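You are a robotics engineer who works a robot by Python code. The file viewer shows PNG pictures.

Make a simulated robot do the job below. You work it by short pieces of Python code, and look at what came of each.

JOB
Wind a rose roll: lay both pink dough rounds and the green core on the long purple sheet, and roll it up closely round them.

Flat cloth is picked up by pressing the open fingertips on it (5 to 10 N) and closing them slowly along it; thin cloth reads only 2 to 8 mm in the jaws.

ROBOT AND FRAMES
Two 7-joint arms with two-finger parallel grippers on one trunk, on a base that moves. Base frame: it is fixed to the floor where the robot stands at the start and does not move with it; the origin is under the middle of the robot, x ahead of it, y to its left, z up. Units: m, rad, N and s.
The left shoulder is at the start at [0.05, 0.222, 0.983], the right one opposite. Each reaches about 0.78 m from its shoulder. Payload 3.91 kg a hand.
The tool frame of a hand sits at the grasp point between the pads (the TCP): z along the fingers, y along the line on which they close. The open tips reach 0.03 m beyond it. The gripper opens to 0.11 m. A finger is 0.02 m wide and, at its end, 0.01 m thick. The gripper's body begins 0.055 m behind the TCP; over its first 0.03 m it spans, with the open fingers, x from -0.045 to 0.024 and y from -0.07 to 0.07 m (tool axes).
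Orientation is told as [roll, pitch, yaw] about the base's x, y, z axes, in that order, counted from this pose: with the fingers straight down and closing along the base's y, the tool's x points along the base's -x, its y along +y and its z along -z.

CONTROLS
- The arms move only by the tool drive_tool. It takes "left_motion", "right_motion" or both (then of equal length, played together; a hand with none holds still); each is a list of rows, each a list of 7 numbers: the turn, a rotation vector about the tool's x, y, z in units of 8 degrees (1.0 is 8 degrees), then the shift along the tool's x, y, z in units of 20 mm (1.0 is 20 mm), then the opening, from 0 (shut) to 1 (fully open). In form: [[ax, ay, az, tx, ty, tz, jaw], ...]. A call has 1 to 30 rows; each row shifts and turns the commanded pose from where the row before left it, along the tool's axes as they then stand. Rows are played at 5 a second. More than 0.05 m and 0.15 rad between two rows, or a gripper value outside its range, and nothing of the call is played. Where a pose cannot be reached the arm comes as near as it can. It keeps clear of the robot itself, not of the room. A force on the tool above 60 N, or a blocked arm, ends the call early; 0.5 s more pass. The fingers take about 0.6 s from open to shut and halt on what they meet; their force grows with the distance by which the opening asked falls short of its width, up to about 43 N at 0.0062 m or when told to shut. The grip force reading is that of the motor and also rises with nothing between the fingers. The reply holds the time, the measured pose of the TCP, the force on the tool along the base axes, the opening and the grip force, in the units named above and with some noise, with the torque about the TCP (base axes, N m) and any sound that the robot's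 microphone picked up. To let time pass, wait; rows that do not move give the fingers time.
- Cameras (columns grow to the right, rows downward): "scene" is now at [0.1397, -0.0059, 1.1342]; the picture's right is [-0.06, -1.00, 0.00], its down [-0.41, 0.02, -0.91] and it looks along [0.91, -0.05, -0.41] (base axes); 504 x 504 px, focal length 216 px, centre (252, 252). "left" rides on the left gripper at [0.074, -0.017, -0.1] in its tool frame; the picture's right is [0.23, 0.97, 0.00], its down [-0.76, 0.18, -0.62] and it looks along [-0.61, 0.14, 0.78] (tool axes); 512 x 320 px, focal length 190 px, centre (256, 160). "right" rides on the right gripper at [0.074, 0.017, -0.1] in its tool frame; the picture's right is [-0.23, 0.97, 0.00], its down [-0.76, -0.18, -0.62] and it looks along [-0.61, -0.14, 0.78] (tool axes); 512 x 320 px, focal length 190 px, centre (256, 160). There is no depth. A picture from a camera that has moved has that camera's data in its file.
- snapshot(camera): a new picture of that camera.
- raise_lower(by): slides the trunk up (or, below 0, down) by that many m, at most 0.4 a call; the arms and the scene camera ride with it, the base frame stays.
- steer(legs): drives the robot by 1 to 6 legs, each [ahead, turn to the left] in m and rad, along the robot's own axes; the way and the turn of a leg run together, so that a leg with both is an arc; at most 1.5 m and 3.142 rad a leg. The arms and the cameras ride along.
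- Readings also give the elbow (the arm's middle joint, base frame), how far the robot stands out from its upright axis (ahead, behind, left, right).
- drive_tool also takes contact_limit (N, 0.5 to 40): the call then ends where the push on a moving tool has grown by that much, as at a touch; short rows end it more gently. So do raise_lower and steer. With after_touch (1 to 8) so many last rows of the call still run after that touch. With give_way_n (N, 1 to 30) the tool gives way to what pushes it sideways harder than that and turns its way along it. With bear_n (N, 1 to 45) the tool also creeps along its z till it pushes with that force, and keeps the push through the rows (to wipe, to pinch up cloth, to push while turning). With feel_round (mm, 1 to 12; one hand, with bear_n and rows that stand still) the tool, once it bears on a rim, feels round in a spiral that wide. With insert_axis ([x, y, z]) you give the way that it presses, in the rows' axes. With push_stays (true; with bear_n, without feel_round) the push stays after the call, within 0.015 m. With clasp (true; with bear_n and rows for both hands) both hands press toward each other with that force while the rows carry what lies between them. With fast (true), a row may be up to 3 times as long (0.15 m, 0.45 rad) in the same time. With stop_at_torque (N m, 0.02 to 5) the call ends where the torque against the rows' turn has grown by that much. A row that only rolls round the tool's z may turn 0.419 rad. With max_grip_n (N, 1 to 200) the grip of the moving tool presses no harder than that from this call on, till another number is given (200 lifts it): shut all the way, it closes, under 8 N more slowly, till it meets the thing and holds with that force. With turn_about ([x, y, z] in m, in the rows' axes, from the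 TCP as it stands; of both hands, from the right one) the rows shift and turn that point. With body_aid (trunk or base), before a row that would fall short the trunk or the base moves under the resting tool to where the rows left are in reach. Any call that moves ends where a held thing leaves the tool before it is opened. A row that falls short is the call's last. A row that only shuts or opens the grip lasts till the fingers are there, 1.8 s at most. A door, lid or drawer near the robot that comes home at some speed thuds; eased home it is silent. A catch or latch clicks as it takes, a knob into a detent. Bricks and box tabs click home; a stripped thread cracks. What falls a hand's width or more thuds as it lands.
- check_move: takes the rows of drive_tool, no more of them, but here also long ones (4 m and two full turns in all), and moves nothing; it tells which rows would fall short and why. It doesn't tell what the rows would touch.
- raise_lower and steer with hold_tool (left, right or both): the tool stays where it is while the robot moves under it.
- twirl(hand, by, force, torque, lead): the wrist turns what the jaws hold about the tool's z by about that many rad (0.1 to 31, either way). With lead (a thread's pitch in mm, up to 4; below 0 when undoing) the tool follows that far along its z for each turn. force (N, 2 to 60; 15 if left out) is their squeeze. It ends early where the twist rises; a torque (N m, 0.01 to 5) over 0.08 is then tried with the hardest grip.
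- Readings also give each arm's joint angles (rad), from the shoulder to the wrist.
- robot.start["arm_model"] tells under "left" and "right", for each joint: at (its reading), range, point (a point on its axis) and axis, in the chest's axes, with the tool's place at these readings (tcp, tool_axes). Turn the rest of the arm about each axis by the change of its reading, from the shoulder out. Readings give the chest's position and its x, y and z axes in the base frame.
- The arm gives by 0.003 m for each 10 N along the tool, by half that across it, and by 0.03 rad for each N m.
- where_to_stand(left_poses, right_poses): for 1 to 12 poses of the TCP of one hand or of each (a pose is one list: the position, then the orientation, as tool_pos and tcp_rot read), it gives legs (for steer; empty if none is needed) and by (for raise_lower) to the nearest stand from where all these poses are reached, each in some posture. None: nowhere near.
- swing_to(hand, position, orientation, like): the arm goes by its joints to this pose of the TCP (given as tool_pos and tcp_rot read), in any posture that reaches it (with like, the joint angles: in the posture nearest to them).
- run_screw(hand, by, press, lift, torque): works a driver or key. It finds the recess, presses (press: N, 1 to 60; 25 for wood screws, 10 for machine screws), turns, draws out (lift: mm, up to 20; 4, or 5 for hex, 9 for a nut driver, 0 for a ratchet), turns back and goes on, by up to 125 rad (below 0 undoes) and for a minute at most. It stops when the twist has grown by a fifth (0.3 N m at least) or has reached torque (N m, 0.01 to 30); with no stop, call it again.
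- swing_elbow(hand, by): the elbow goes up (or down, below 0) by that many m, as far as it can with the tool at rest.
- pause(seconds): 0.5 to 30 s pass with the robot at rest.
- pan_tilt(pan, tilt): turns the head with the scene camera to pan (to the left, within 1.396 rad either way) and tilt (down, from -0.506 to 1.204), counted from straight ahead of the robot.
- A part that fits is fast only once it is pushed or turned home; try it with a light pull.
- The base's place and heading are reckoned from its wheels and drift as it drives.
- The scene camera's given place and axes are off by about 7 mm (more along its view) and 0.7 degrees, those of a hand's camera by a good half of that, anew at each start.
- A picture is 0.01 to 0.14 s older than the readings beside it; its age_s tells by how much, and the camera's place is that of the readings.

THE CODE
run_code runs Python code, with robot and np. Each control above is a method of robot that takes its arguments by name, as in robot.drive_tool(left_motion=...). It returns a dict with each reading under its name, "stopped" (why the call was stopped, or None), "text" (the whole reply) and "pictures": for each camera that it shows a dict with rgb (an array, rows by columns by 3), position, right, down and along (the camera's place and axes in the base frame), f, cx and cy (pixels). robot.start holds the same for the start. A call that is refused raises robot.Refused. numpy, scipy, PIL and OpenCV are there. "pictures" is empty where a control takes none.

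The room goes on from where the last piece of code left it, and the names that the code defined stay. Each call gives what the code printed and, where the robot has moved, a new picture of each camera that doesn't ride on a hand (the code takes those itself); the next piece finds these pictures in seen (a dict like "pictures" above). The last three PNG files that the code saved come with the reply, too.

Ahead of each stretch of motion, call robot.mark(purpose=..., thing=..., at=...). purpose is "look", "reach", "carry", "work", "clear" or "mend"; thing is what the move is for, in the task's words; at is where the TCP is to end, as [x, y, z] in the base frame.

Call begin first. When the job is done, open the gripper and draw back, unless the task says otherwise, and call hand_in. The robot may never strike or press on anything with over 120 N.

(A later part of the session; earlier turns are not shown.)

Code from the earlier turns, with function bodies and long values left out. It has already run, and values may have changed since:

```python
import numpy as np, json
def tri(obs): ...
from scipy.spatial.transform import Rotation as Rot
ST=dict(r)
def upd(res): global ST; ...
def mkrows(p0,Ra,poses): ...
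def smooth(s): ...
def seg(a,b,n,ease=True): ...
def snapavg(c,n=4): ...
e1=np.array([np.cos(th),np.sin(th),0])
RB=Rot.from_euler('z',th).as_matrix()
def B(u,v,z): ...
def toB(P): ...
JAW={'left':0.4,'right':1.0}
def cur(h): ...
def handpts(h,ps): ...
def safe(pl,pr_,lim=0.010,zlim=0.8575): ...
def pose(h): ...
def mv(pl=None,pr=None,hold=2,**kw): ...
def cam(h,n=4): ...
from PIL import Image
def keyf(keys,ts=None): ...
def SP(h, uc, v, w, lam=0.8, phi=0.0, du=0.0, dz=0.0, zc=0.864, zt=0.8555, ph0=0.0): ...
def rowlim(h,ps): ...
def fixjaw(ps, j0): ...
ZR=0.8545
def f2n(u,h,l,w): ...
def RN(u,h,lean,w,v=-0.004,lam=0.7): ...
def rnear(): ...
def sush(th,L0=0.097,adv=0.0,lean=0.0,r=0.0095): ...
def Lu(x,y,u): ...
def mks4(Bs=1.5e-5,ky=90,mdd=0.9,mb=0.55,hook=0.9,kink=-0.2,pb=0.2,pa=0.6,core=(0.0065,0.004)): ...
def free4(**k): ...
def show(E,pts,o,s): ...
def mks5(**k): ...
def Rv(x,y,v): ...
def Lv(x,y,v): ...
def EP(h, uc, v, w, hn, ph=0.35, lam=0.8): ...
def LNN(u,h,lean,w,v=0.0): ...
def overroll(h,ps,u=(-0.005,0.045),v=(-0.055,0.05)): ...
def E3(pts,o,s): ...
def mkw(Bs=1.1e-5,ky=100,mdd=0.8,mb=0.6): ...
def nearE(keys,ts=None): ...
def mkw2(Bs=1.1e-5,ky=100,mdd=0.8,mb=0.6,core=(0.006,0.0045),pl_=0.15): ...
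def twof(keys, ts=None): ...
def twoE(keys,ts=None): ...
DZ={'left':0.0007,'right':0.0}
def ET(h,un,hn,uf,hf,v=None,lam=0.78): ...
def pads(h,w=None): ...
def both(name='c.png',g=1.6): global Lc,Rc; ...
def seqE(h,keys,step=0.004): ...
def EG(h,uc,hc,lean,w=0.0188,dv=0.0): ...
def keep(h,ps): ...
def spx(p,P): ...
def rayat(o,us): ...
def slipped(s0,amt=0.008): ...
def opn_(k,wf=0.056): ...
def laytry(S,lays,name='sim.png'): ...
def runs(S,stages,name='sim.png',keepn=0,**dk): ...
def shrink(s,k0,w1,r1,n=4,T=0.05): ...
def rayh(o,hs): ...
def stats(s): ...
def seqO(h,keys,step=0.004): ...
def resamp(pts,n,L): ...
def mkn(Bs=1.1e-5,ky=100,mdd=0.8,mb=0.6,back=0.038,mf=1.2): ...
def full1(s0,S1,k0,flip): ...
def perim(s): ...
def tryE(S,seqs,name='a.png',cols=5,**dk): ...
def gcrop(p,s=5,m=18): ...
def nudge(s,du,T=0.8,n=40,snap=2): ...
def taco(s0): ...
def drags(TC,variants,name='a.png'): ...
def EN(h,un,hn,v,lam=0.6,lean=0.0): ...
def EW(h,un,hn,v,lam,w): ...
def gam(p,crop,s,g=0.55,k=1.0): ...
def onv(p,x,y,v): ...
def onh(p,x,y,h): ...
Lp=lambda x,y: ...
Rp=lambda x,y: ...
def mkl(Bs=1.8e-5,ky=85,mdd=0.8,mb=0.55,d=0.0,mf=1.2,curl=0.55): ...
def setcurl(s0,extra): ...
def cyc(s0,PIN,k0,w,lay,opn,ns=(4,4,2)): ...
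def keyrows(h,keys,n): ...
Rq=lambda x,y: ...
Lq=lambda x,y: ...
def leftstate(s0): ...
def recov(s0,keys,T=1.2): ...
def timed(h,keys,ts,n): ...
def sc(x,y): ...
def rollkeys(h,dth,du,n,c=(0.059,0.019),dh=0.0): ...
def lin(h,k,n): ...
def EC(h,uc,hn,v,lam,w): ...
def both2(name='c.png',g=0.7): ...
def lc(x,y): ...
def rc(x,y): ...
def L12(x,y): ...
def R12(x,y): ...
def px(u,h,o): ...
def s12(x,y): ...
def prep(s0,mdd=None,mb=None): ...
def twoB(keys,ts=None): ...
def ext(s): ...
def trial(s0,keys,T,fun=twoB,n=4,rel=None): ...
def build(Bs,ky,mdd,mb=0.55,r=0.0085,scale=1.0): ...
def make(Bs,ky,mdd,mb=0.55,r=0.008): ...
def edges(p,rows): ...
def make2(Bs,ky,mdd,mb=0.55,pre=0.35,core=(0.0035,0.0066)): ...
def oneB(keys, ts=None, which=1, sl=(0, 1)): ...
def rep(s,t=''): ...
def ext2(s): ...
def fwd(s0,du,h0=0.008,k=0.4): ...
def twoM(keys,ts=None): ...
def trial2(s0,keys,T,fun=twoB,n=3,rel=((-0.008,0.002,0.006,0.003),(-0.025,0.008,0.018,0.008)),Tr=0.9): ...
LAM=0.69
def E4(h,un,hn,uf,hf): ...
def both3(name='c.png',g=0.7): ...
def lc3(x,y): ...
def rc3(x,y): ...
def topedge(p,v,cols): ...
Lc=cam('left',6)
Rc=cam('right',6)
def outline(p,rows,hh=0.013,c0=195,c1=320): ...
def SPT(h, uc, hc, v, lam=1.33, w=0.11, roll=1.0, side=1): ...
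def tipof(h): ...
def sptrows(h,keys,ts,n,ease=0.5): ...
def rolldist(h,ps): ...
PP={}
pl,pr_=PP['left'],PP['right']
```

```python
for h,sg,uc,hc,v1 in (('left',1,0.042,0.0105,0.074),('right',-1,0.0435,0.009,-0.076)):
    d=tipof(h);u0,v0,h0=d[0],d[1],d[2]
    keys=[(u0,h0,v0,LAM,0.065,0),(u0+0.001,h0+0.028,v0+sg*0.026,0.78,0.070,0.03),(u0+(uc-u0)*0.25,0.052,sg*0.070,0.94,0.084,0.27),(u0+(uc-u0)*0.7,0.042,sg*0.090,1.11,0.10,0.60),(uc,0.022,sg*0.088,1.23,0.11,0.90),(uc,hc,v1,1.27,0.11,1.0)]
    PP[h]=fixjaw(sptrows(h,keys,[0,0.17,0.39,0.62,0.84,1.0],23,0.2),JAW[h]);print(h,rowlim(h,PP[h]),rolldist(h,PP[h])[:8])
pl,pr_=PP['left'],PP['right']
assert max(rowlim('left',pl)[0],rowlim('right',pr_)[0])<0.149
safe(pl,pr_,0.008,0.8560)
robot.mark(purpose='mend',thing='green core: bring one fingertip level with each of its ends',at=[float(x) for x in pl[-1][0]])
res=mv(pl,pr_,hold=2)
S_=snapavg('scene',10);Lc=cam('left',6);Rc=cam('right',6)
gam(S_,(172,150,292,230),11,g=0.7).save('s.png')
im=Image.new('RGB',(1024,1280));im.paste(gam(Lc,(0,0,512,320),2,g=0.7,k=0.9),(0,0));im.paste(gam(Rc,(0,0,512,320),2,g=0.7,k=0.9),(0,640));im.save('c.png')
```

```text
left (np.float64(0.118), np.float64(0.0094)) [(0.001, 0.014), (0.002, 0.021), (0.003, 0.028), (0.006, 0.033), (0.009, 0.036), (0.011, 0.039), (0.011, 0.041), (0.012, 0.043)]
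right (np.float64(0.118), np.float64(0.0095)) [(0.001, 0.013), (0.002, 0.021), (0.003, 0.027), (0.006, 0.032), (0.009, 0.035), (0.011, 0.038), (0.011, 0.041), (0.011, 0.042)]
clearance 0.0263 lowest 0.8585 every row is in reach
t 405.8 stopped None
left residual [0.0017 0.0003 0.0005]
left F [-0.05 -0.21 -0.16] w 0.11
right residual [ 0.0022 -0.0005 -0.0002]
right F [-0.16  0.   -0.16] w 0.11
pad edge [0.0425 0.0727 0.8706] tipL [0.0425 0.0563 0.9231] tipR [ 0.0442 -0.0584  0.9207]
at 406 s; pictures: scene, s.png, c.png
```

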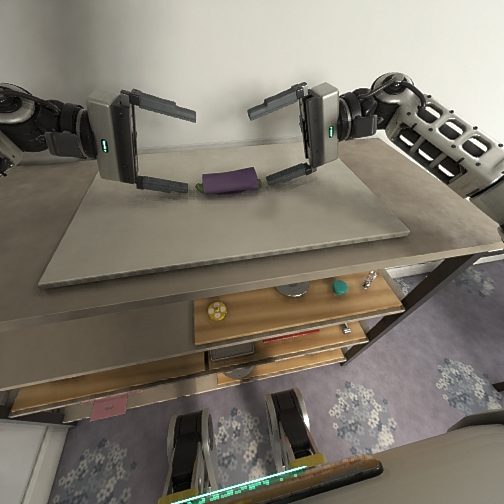

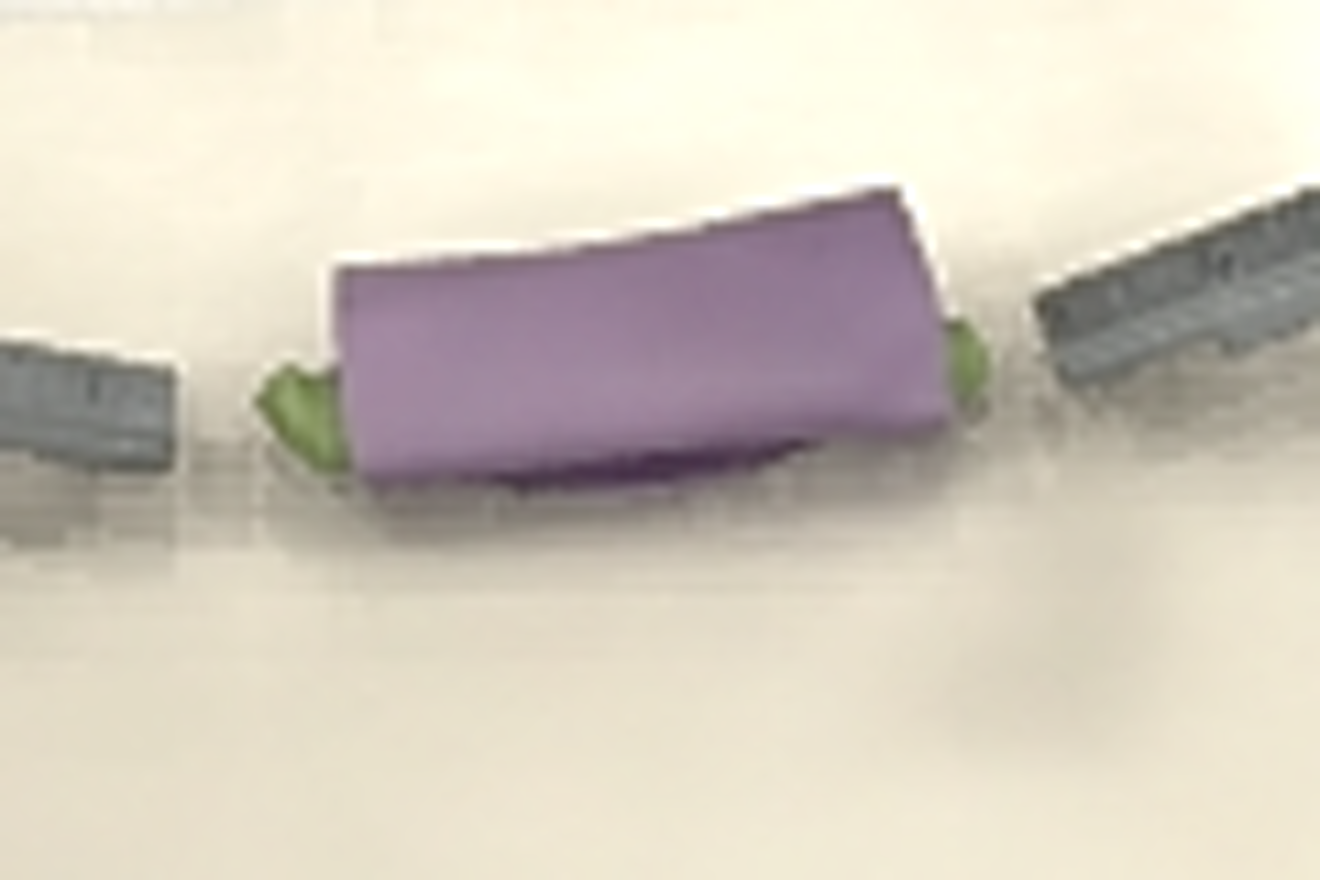

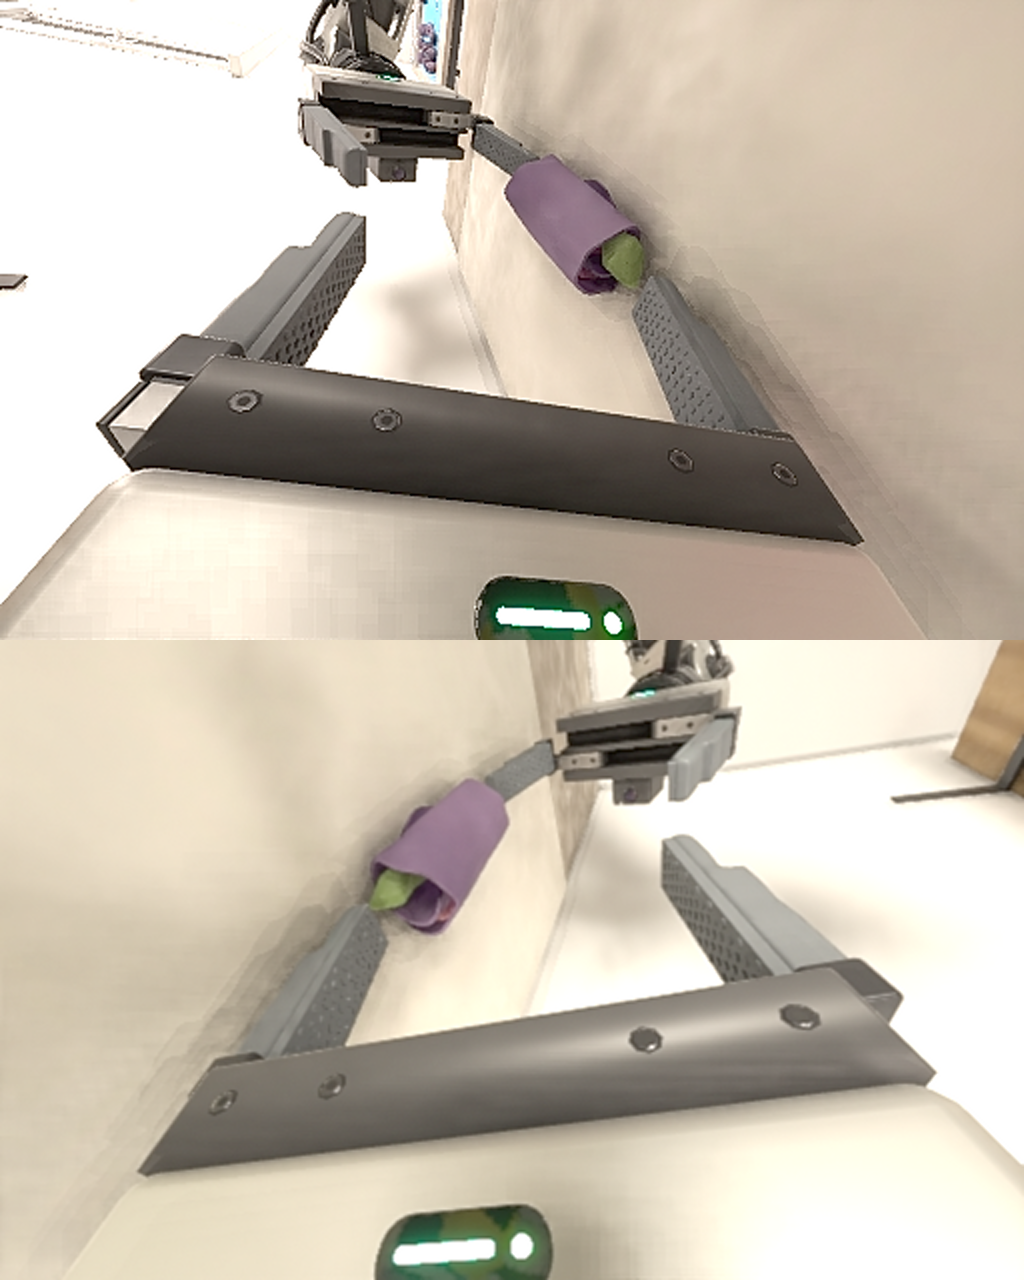

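```python
Lc=cam('left',12);Rc=cam('right',12)
def rot(p,crop,s,ang,g=0.55,k=0.85): return gam(p,crop,s,g=g,k=k).rotate(ang,expand=True)
rot(Lc,(270,90,345,165),13,-90).save('l.png');rot(Rc,(168,95,243,170),13,90).save('r.png')
def proj2(p,P):
    d=np.array(P)-p['position'];return (p['cx']+p['f']*(d@p['right'])/(d@p['along']),p['cy']+p['f']*(d@p['down'])/(d@p['along']))
def s11(x,y): return (S_,172+x/11,150+y/11)
for nm,(x,y) in dict(top=(620,238),wall=(630,452),tip=(620,484),cL=(255,402),cR=(990,365)).items():
    print(nm,rayh(s11(x,y),[0.002,0.005,0.01,0.015,0.03]))
```

```text
top [[0.1094, -0.0063, 0.002], [0.1038, -0.0059, 0.005], [0.0945, -0.0052, 0.01], [0.0852, -0.0045, 0.015], [0.0573, -0.0024, 0.03]]
wall [[0.0355, 0.0007, 0.002], [0.0309, 0.001, 0.005], [0.0232, 0.0015, 0.01], [0.0154, 0.0021, 0.015], [-0.0078, 0.0037, 0.03]]
tip [[0.0262, 0.0035, 0.002], [0.0216, 0.0038, 0.005], [0.0141, 0.0043, 0.01], [0.0066, 0.0048, 0.015], [-0.016, 0.0062, 0.03]]
cL [[0.0639, 0.0647, 0.002], [0.0589, 0.0642, 0.005], [0.0506, 0.0634, 0.01], [0.0422, 0.0626, 0.015], [0.0172, 0.0601, 0.03]]
cR [[0.0511, -0.0672, 0.002], [0.0463, -0.066, 0.005], [0.0382, -0.0641, 0.01], [0.0301, -0.0621, 0.015], [0.0059, -0.0561, 0.03]]
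at 406 s; pictures: l.png, r.png
```

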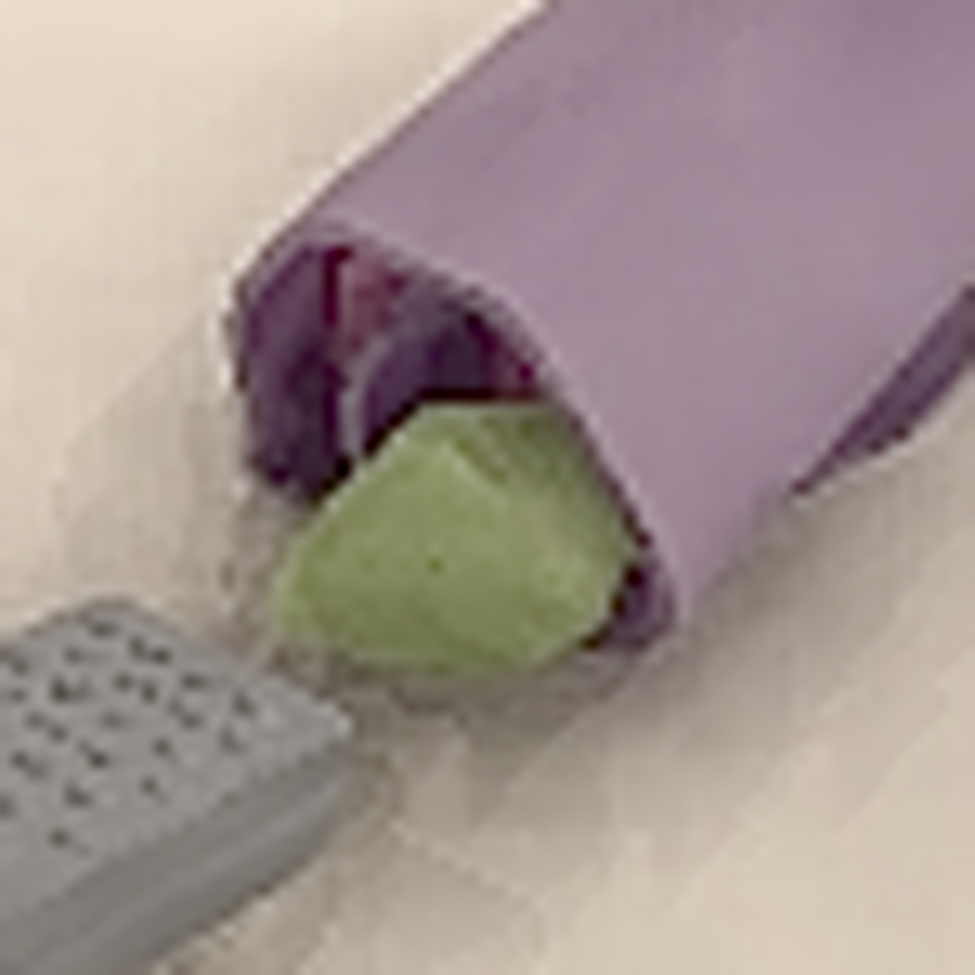

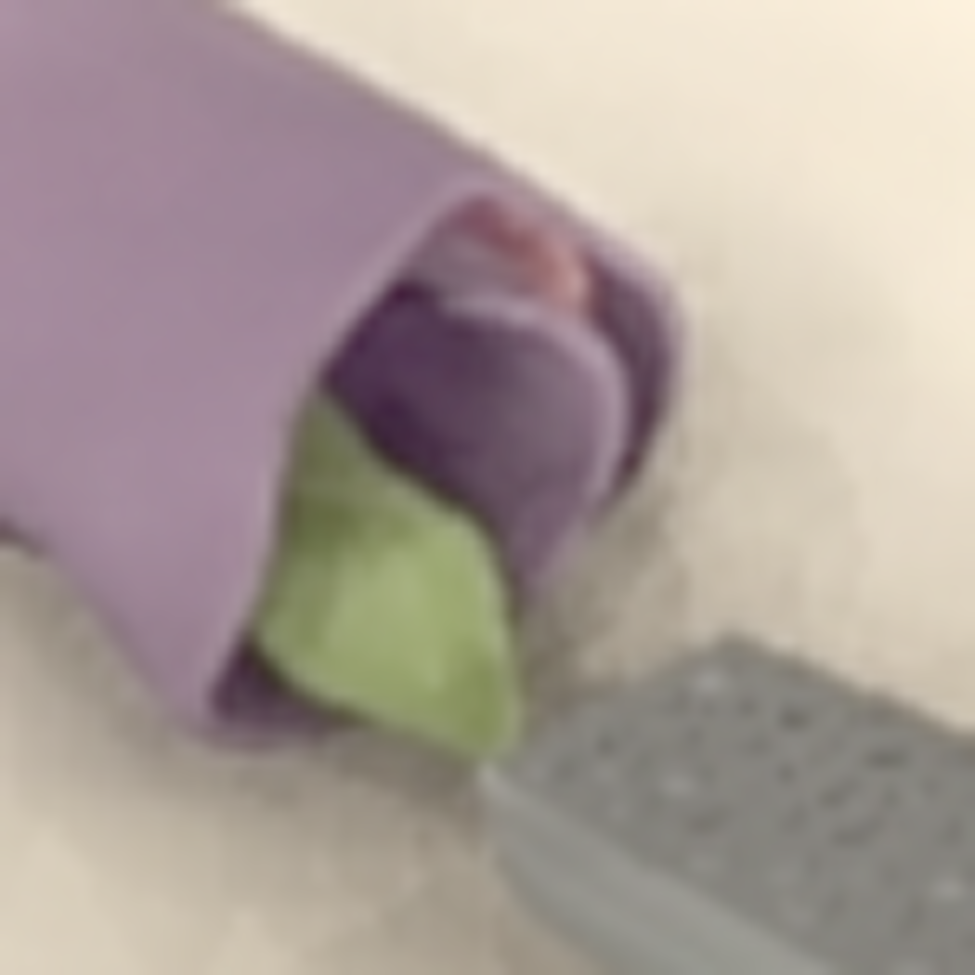

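```python
def Lr(x,y): return (Lc,270+y/13,90+(975-x)/13)
def Rr(x,y): return (Rc,168+(975-y)/13,95+x/13)
for nm,obs in dict(tipL=[s11(255,402),Lr(272,610)],peakL=[s11(292,367),Lr(440,440)],lowL=[s11(325,470),Lr(530,668)],tipR=[s11(988,378),Rr(505,755)],cornL=[s11(362,478),Lr(675,625)],cornR=[s11(950,420),Rr(205,722)],topL=[s11(337,266),Lr(320,225)],topR=[s11(895,186),Rr(478,180)]).items():
    x,e_=tri(obs);print(nm,(toB(x)-[0,0,ZR]).round(4),e_)
print('L mouth',[onv(*Lr(x,y),v) for x,y,v in [(590,655,.047),(675,625,.047),(640,510,.047),(570,400,.047),(500,295,.046),(400,255,.045),(320,225,.045),(235,290,.044),(245,450,.043),(300,500,.043)]],'flap',[onv(*Lr(x,y),0.043) for x,y in [(355,450),(350,400),(380,345),(430,305)]])
print('R mouth',[onv(*Rr(x,y),v) for x,y,v in [(330,735,-.052),(205,722,-.052),(265,570,-.053),(305,390,-.052),(400,255,-.05),(478,180,-.049),(600,245,-.049),(680,320,-.049),(650,440,-.048)]],'flap',[onv(*Rr(x,y),-0.052) for x,y in [(530,600),(590,510),(622,410),(580,340),(480,305)]])
print('pad corners L',[onv(*Lr(x,y),0.0725) for x,y in [(350,725),(110,597)]],'R',[onv(*Rr(x,y),-0.0745) for x,y in [(485,775),(730,632)]])
```

```text
tipL [0.0453 0.0633 0.0122] [0.0009, 0.0009]
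peakL [0.0374 0.0549 0.0238] [0.0002, 0.0002]
lowL [0.0306 0.0527 0.0075] [0.0004, 0.0004]
tipR [ 0.0417 -0.065   0.0045] [0.0007, 0.0007]
cornL [0.0231 0.0463 0.0105] [0.0, 0.0]
cornR [ 0.0256 -0.0542  0.0081] [0.0001, 0.0001]
topL [0.054  0.0457 0.031 ] [0.0005, 0.0005]
topR [ 0.0512 -0.0495  0.0375] [0.0004, 0.0004]
L mouth [(0.0288, 0.0053), (0.0227, 0.0112), (0.0261, 0.0191), (0.032, 0.0254), (0.0385, 0.0307), (0.0474, 0.03), (0.0544, 0.0299), (0.0627, 0.0204), (0.062, 0.0052), (0.0566, 0.003)] flap [(0.0517, 0.01), (0.0523, 0.0143), (0.0499, 0.0203), (0.0458, 0.0255)]
R mouth [(0.0355, -0.0), (0.0266, 0.0061), (0.0313, 0.0166), (0.0357, 0.0281), (0.0444, 0.034), (0.0514, 0.0368), (0.0613, 0.0278), (0.0684, 0.0186), (0.0661, 0.0083)] flap [(0.0522, 0.0029), (0.0577, 0.0081), (0.0608, 0.0155), (0.0573, 0.0229), (0.0492, 0.0291)]
pad corners L [(0.0326, 0.0144), (0.0522, 0.0142)] R [(0.0342, 0.013), (0.0531, 0.0137)]
at 406 s; pictures: none, as the robot has not moved
```

```python
KLp=[(0.042,0.0105,0.074,1.27,0.11,1),(0.0405,0.0128,0.064,1.30,0.11,1),(0.0425,0.0135,0.053,1.34,0.11,1),(0.0425,0.0135,0.046,1.36,0.11,1)]
KRp=[(0.0435,0.009,-0.076,1.27,0.11,1),(0.0425,0.008,-0.067,1.27,0.11,1),(0.0438,0.010,-0.057,1.31,0.11,1),(0.044,0.0115,-0.051,1.35,0.11,1)]
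pl=sptrows('left',KLp,[0,0.36,0.75,1],9,0.3);pr_=sptrows('right',KRp,[0,0.36,0.75,1],9,0.3)
print(rowlim('left',pl),rowlim('right',pr_));safe(pl,pr_,0.010,0.8560)
robot.mark(purpose='mend',thing='green core: push its ends into the roll',at=[float(x) for x in pl[-1][0]])
res=mv(pl,pr_,hold=2,contact_limit=8)
def look3():
    global S_,Lc,Rc
    S_=snapavg('scene',10);Lc=cam('left',8);Rc=cam('right',8)
    gam(S_,(172,150,292,230),11,g=0.7).save('s.png')
    im=Image.new('RGB',(1400,800));im.paste(rot(Lc,(255,85,355,172),8,-90),(0,0));im.paste(rot(Rc,(157,85,257,172),8,90),(700,0));im.save('c.png')
look3()
```

```text
(np.float64(0.014), np.float64(0.0028)) (np.float64(0.017), np.float64(0.003))
clearance 0.0436 lowest 0.8575 every row is in reach
t 408.2 stopped None
left residual [0.0011 0.0006 0.0011]
left F [ 0.25  0.79 -0.05] w 0.11
right residual [ 0.0005 -0.0005 -0.0004]
right F [ 0.66 -0.52  0.39] w 0.11
pad edge [0.0429 0.0452 0.8739] tipL [0.0428 0.0336 0.9277] tipR [ 0.0442 -0.038   0.9244]
at 408 s; pictures: scene, s.png, c.png
```

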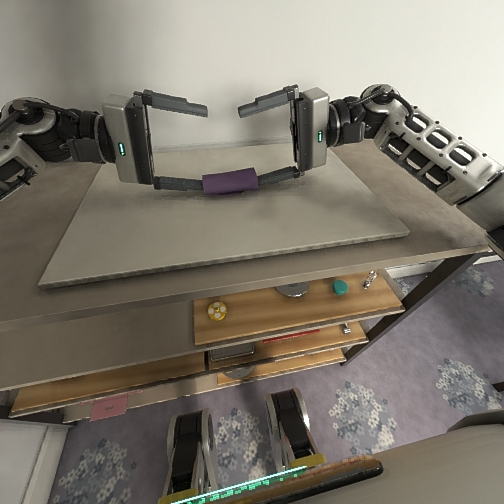

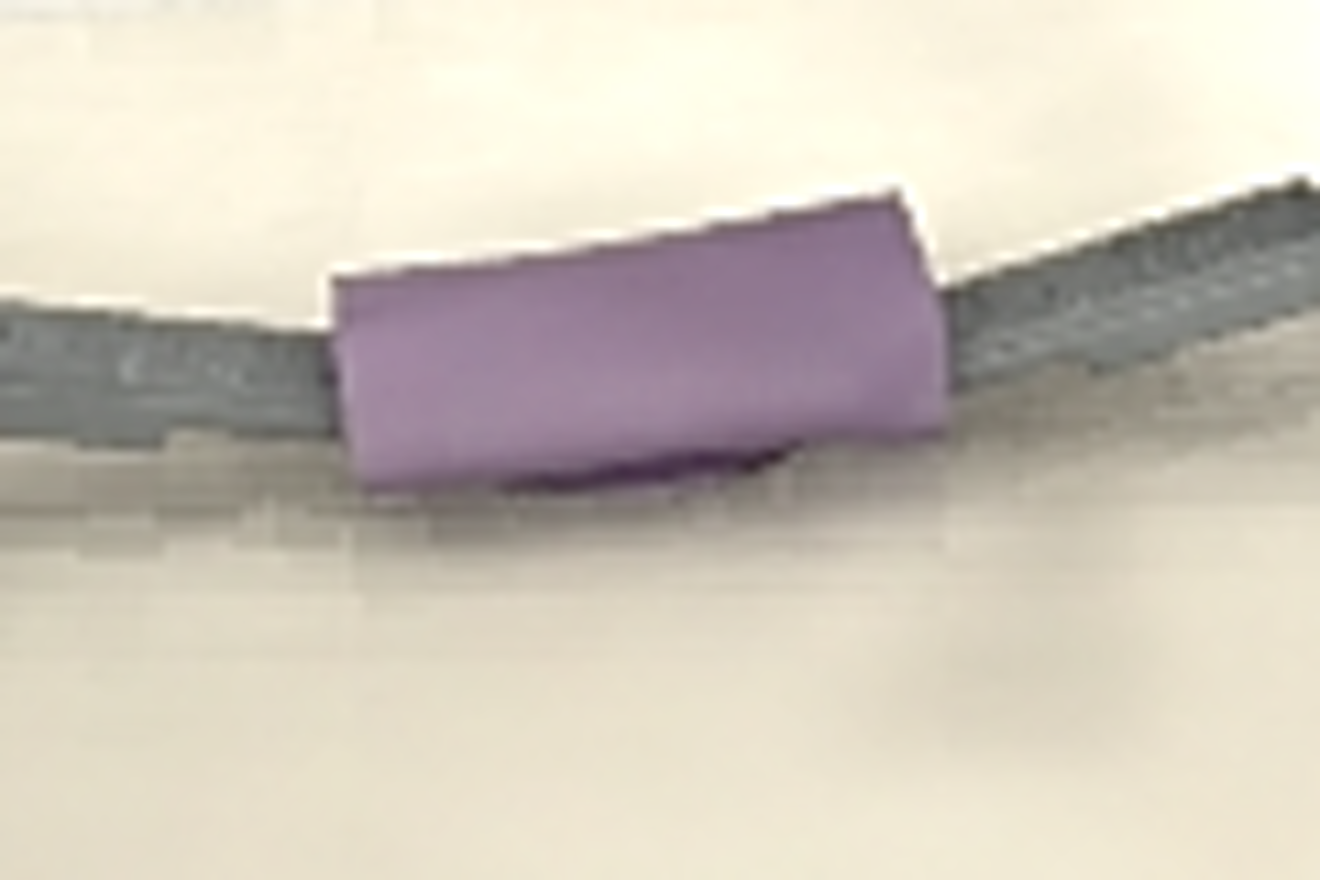

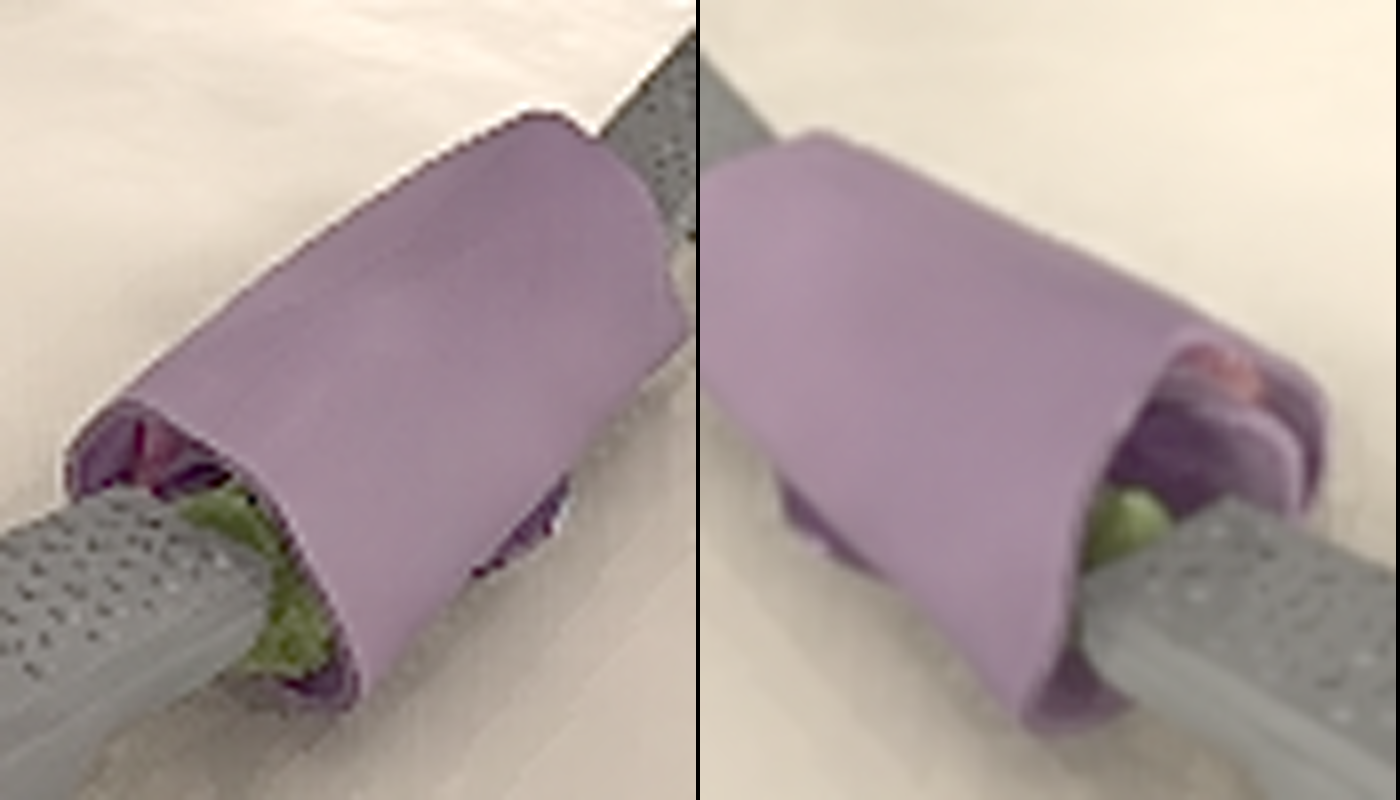

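```python
KLp=[(0.0425,0.0135,0.046,1.36,0.11,1),(0.0405,0.0132,0.040,1.36,0.11,1),(0.0375,0.013,0.0335,1.36,0.11,1)]
KRp=[(0.044,0.0115,-0.051,1.35,0.11,1),(0.042,0.0118,-0.045,1.36,0.11,1),(0.0385,0.012,-0.039,1.36,0.11,1)]
pl=sptrows('left',KLp,None,6,0.3);pr_=sptrows('right',KRp,None,6,0.3)
safe(pl,pr_,0.010,0.8560)
robot.mark(purpose='mend',thing='green core: push its ends right inside the roll',at=[float(x) for x in pl[-1][0]])
res=mv(pl,pr_,hold=3,contact_limit=8)
look3()
```

```text
clearance 0.0203 lowest 0.8588 every row is in reach
t 410.2 stopped None
left residual [ 0.0001 -0.0005  0.0006]
left F [0.03 1.53 0.51] w 0.11
right residual [ 0.0009  0.0003 -0.0002]
right F [ 0.45 -1.52  0.75] w 0.1099
pad edge [0.0376 0.0323 0.8733] tipL [0.0375 0.0208 0.927 ] tipR [ 0.0388 -0.0264  0.925 ]
at 410 s; pictures: scene, s.png, c.png
```

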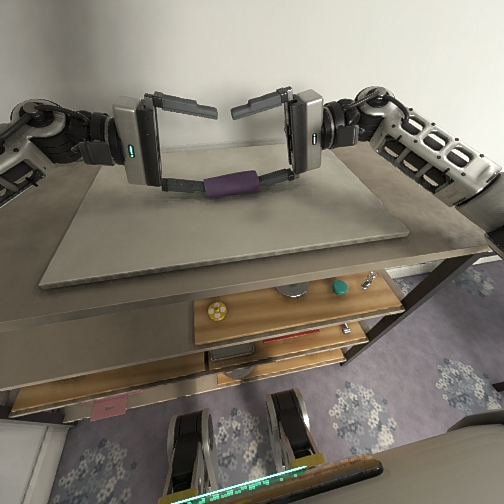

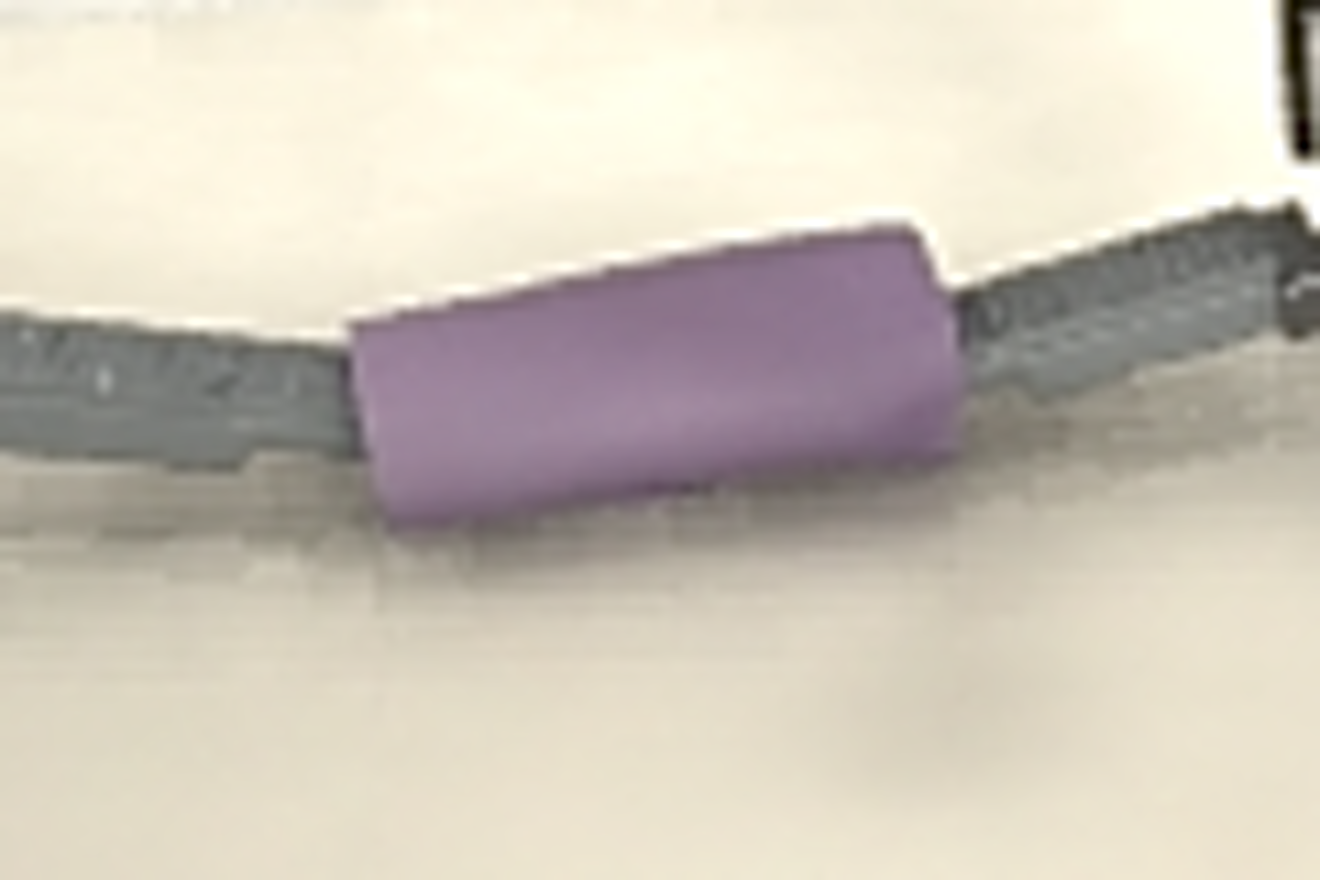

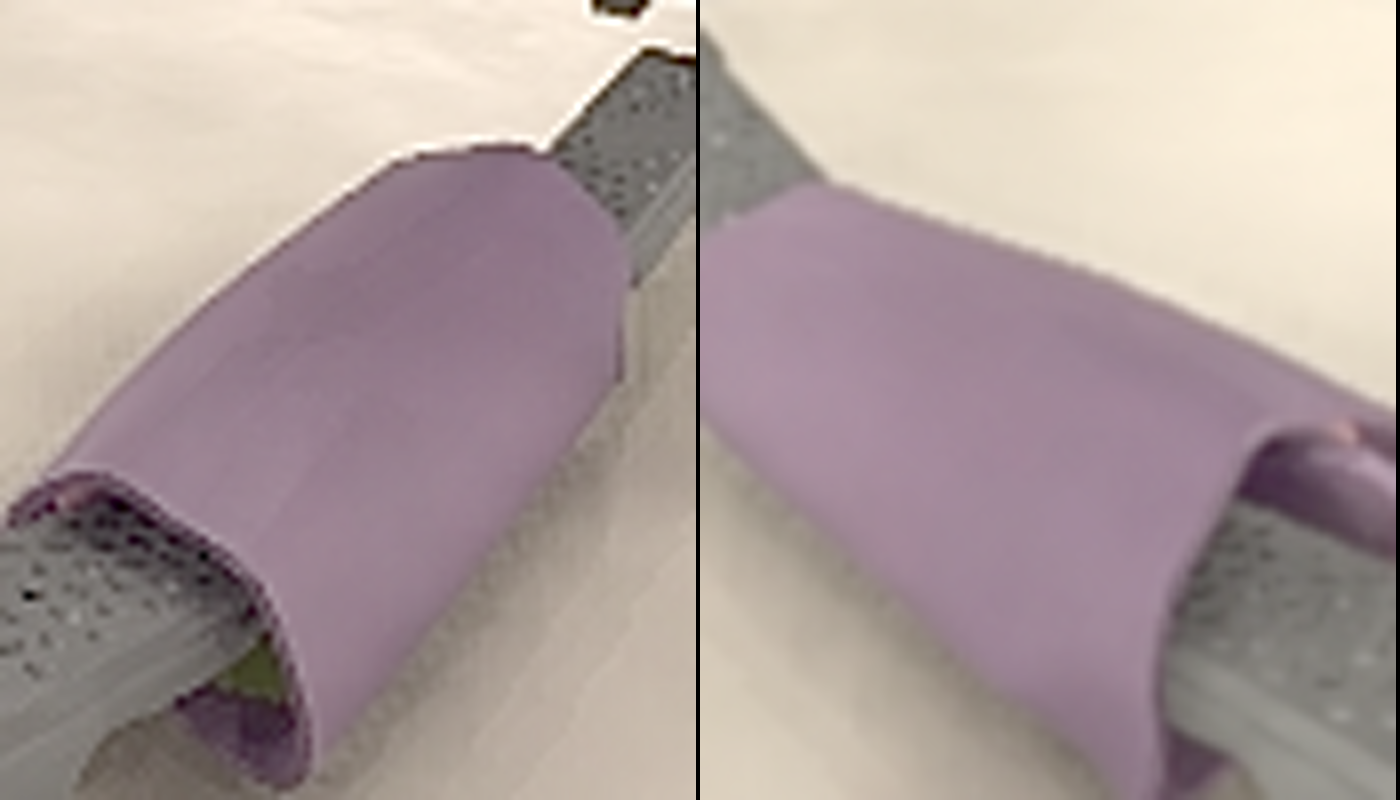

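```python
res=upd(robot.pause(seconds=2));print(np.array(res['left_mean force'])@RB if 'left_mean force' in res else res['text'][:400],np.array(res.get('right_mean force',[0,0,0]))@RB)
KLp=[(0.0375,0.013,0.0335,1.36,0.11,1),(0.0375,0.015,0.046,1.36,0.11,1),(0.038,0.020,0.062,1.34,0.11,1),(0.039,0.027,0.085,1.30,0.11,1)]
KRp=[(0.0385,0.012,-0.039,1.36,0.11,1),(0.039,0.0145,-0.0515,1.36,0.11,1),(0.0395,0.020,-0.0675,1.34,0.11,1),(0.040,0.027,-0.090,1.30,0.11,1)]
pl=sptrows('left',KLp,[0,0.3,0.58,1],7,0.3);pr_=sptrows('right',KRp,[0,0.3,0.58,1],7,0.3)
safe(pl,pr_,0.010,0.8560)
robot.mark(purpose='clear',thing='rose roll: draw the fingertips out of its ends',at=[float(x) for x in pl[-1][0]])
res=mv(pl,pr_,hold=3)
S_=snapavg('scene',10);Lc=cam('left',10);Rc=cam('right',10)
gam(S_,(172,150,292,230),11,g=0.7).save('s.png')
def mouth():
    out=[]
    for p,v,ang in ((Lc,0.03,-90),(Rc,-0.035,90)):
        x,y=proj2(p,B(0.046,v,ZR+0.016));x=int(x);y=int(y);out.append(rot(p,(x-38,y-38,x+38,y+38),9,ang))
    im=Image.new('RGB',(1368,684));im.paste(out[0],(0,0));im.paste(out[1],(684,0));im.save('c.png')
mouth()
```

```text
[-0.1048  1.1668  0.49  ] [-0.1682 -1.168   0.49  ]
clearance 0.0289 lowest 0.8596 every row is in reach
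t 414.3 stopped None
left residual [0.0001 0.0018 0.    ]
left F [ 0.09 -0.04 -0.12] w 0.11
right residual [-0.0008  0.0011  0.0011]
right F [-0.21 -0.03 -0.37] w 0.11
pad edge [0.039  0.0843 0.887 ] tipL [0.039  0.0695 0.94  ] tipR [ 0.0398 -0.0736  0.9397]
at 414 s; pictures: scene, s.png, c.png
```

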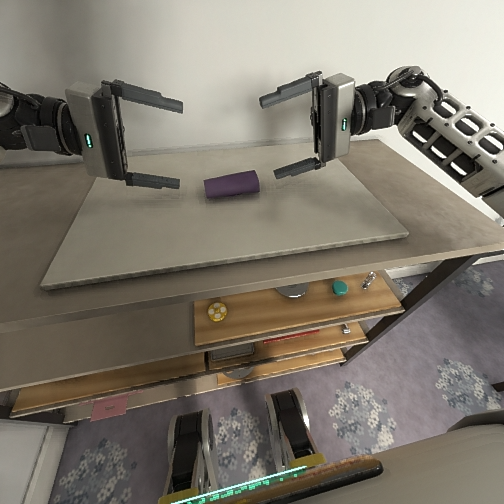

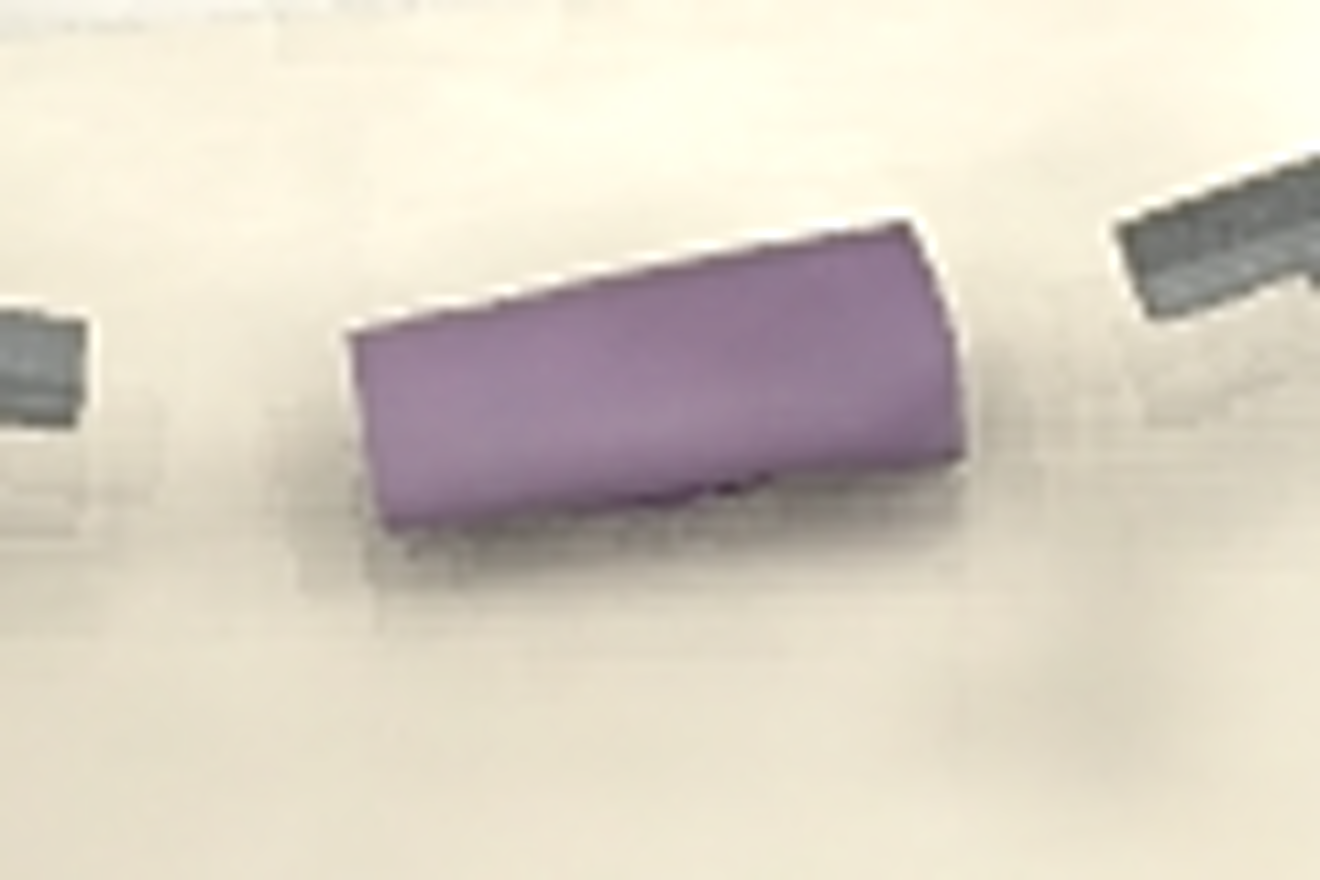

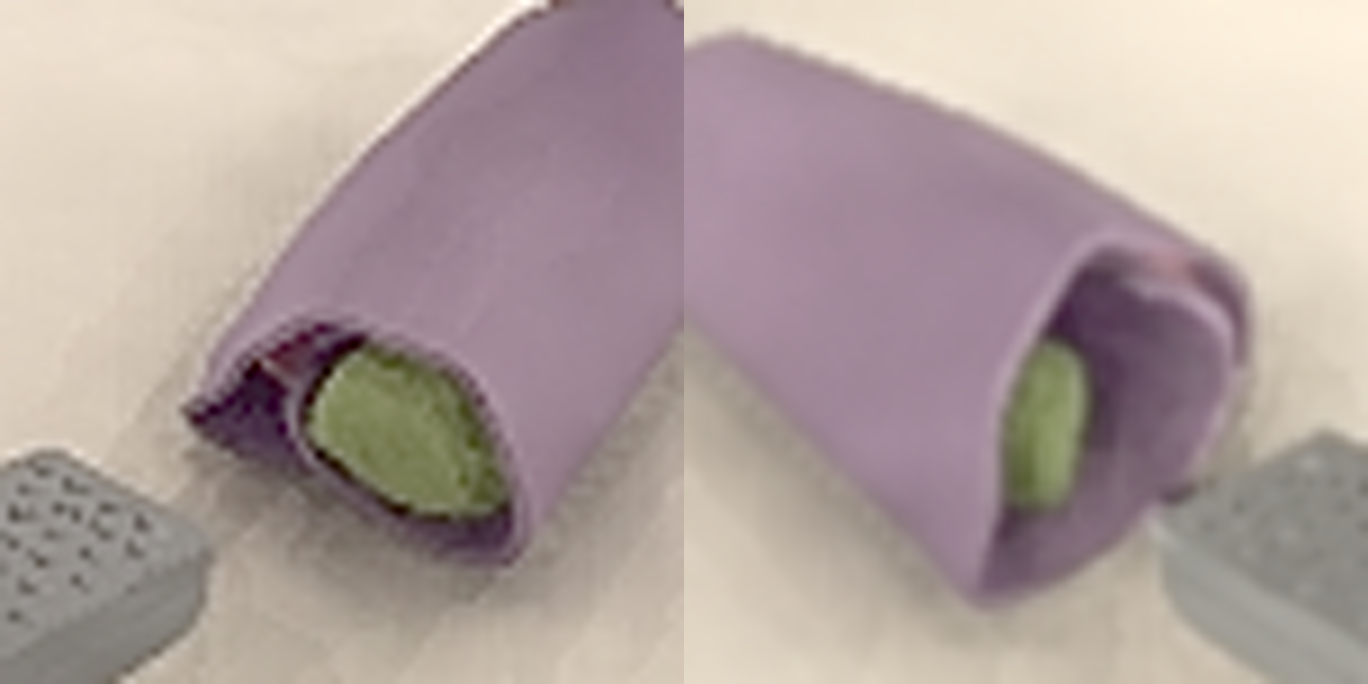

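```python
def mm(p,v):
    x,y=proj2(p,B(0.046,v,ZR+0.016));return int(x),int(y)
xl,yl=mm(Lc,0.03);xr,yr=mm(Rc,-0.035)
def Lm(x,y): return (Lc,xl-38+y/9,yl-38+(684-x)/9)
def Rm_(x,y): return (Rc,xr-38+(684-y)/9,yr-38+(x-684)/9)
ML=[(500,565),(522,520),(505,430),(460,370),(390,335),(325,317),(250,345),(205,385),(188,415),(260,470),(380,530)];MR=[(975,600),(997,480),(1015,375),(1060,290),(1110,238),(1200,255),(1245,295),(1243,360),(1200,460),(1140,530),(1060,585)]
for nm,f,P_,v in (('L',Lm,ML,0.0435),('R',Rm_,MR,-0.054)):
    Q=np.array([onv(*f(x,y),v) for x,y in P_]);print(nm,Q.tolist(),'size',np.ptp(Q,axis=0).round(4),'perim',np.linalg.norm(Q-np.roll(Q,1,0),axis=1).sum().round(4))
for nm,obs in dict(cornL=[s11(388,527),Lm(520,540)],cornR=[s11(965,457),Rm_(975,600)],topL=[s11(350,333),Lm(325,317)],topR=[s11(905,222),Rm_(1150,240)]).items():
    x,e_=tri(obs);print(nm,(toB(x)-[0,0,ZR]).round(4),e_)
for nm,(x,y) in dict(top=(630,272),wall=(660,492),tip=(670,503)).items():
    print(nm,rayh(s11(x,y),[0.002,0.005,0.01,0.015,0.03]))
print('core L',[onv(*Lm(x,y),0.040) for x,y in [(312,420),(360,345),(495,500),(440,518)]],'core R',[onv(*Rm_(x,y),-0.043) for x,y in [(1050,340),(1087,400),(1050,508)]])
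```

```text
L [[0.0174, 0.0077], [0.0157, 0.0147], [0.0189, 0.0247], [0.0246, 0.0295], [0.0331, 0.0302], [0.0412, 0.0289], [0.0506, 0.0209], [0.0565, 0.0125], [0.0587, 0.0071], [0.048, 0.0044], [0.0318, 0.0045]] size [0.043  0.0258] perim 0.1123
R [[0.0268, 0.0013], [0.0308, 0.0148], [0.0341, 0.0264], [0.0401, 0.0342], [0.0465, 0.0378], [0.0576, 0.031], [0.0634, 0.0231], [0.0627, 0.0145], [0.0559, 0.0039], [0.0473, -0.0013], [0.0368, -0.0028]] size [0.0366 0.0406] perim 0.1188
cornL [0.0156 0.0425 0.0101] [0.0011, 0.0011]
cornR [ 0.0255 -0.057   0.0039] [0.0003, 0.0003]
topL [0.0406 0.0447 0.0299] [0.0001, 0.0001]
topR [ 0.0528 -0.0516  0.0337] [0.0001, 0.0001]
top [[0.102, -0.0072, 0.002], [0.0966, -0.0068, 0.005], [0.0876, -0.0061, 0.01], [0.0786, -0.0054, 0.015], [0.0515, -0.0033, 0.03]]
wall [[0.0273, -0.0034, 0.002], [0.0228, -0.0031, 0.005], [0.0154, -0.0024, 0.01], [0.0079, -0.0018, 0.015], [-0.0145, 0.0, 0.03]]
tip [[0.0237, -0.0047, 0.002], [0.0193, -0.0043, 0.005], [0.0119, -0.0037, 0.01], [0.0045, -0.003, 0.015], [-0.0176, -0.0011, 0.03]]
core L [(0.0435, 0.0119), (0.0383, 0.0247), (0.0202, 0.0127), (0.0263, 0.007)] core R [(0.0439, 0.0203), (0.0479, 0.0101), (0.0419, -0.0021)]
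at 414 s; pictures: none, as the robot has not moved
```

```python
pl=seg(cur('left'),SPT('left',0.01,0.12,0.16,lam=1.05),8);pr_=seg(cur('right'),SPT('right',0.01,0.12,-0.165,lam=1.05),8)
print(rowlim('left',pl),rowlim('right',pr_));safe(pl,pr_,0.010,0.8560)
robot.mark(purpose='clear',thing='rose roll: hands away',at=[float(x) for x in pl[-1][0]])
res=mv(pl,pr_,hold=1)
Sa=snapavg('scene',10)
res=upd(robot.pause(seconds=6))
S_=snapavg('scene',10)
def pm(p):
    a=np.array(p['rgb'],float)[150:230,172:292];m=np.clip((((a[...,0]+a[...,2])/2-a[...,1])/(a.mean(2)+10)-0.03)/0.1,0,1);yy,xx=np.mgrid[:80,:120];return m.sum().round(1),((m*xx).sum()/m.sum()).round(2),((m*yy).sum()/m.sum()).round(2)
print(pm(Sa),pm(S_))
gam(S_,(172,150,292,230),11,g=0.7).save('s.png')
Lc=cam('left',10);Rc=cam('right',10)
out=[]
for p,ang in ((Lc,-90),(Rc,90)):
    x,y=proj2(p,B(0.043,-0.005,ZR+0.016));x=int(x);y=int(y);out.append(rot(p,(x-38,y-38,x+38,y+38),9,ang))
im=Image.new('RGB',(1368,684));im.paste(out[0],(0,0));im.paste(out[1],(684,0));im.save('c.png')
```

```text
(np.float64(0.038), np.float64(0.0176)) (np.float64(0.039), np.float64(0.0177))
clearance 0.1159 lowest 0.8842 every row is in reach
t 416.6 stopped None
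left residual [-0.001  -0.0013 -0.0003]
left F [ 0.25 -0.34  0.3 ] w 0.11
right residual [ 0.0009 -0.0024  0.0001]
right F [-0.32  0.55 -0.5 ] w 0.11
pad edge [0.0097 0.1571 0.9794] tipL [0.0097 0.1297 1.0271] tipR [ 0.0103 -0.1359  1.0266]
(np.float64(1109.1), np.float64(59.74), np.float64(34.8)) (np.float64(1109.0), np.float64(59.78), np.float64(34.77))
at 423 s; pictures: scene, s.png, c.png
```

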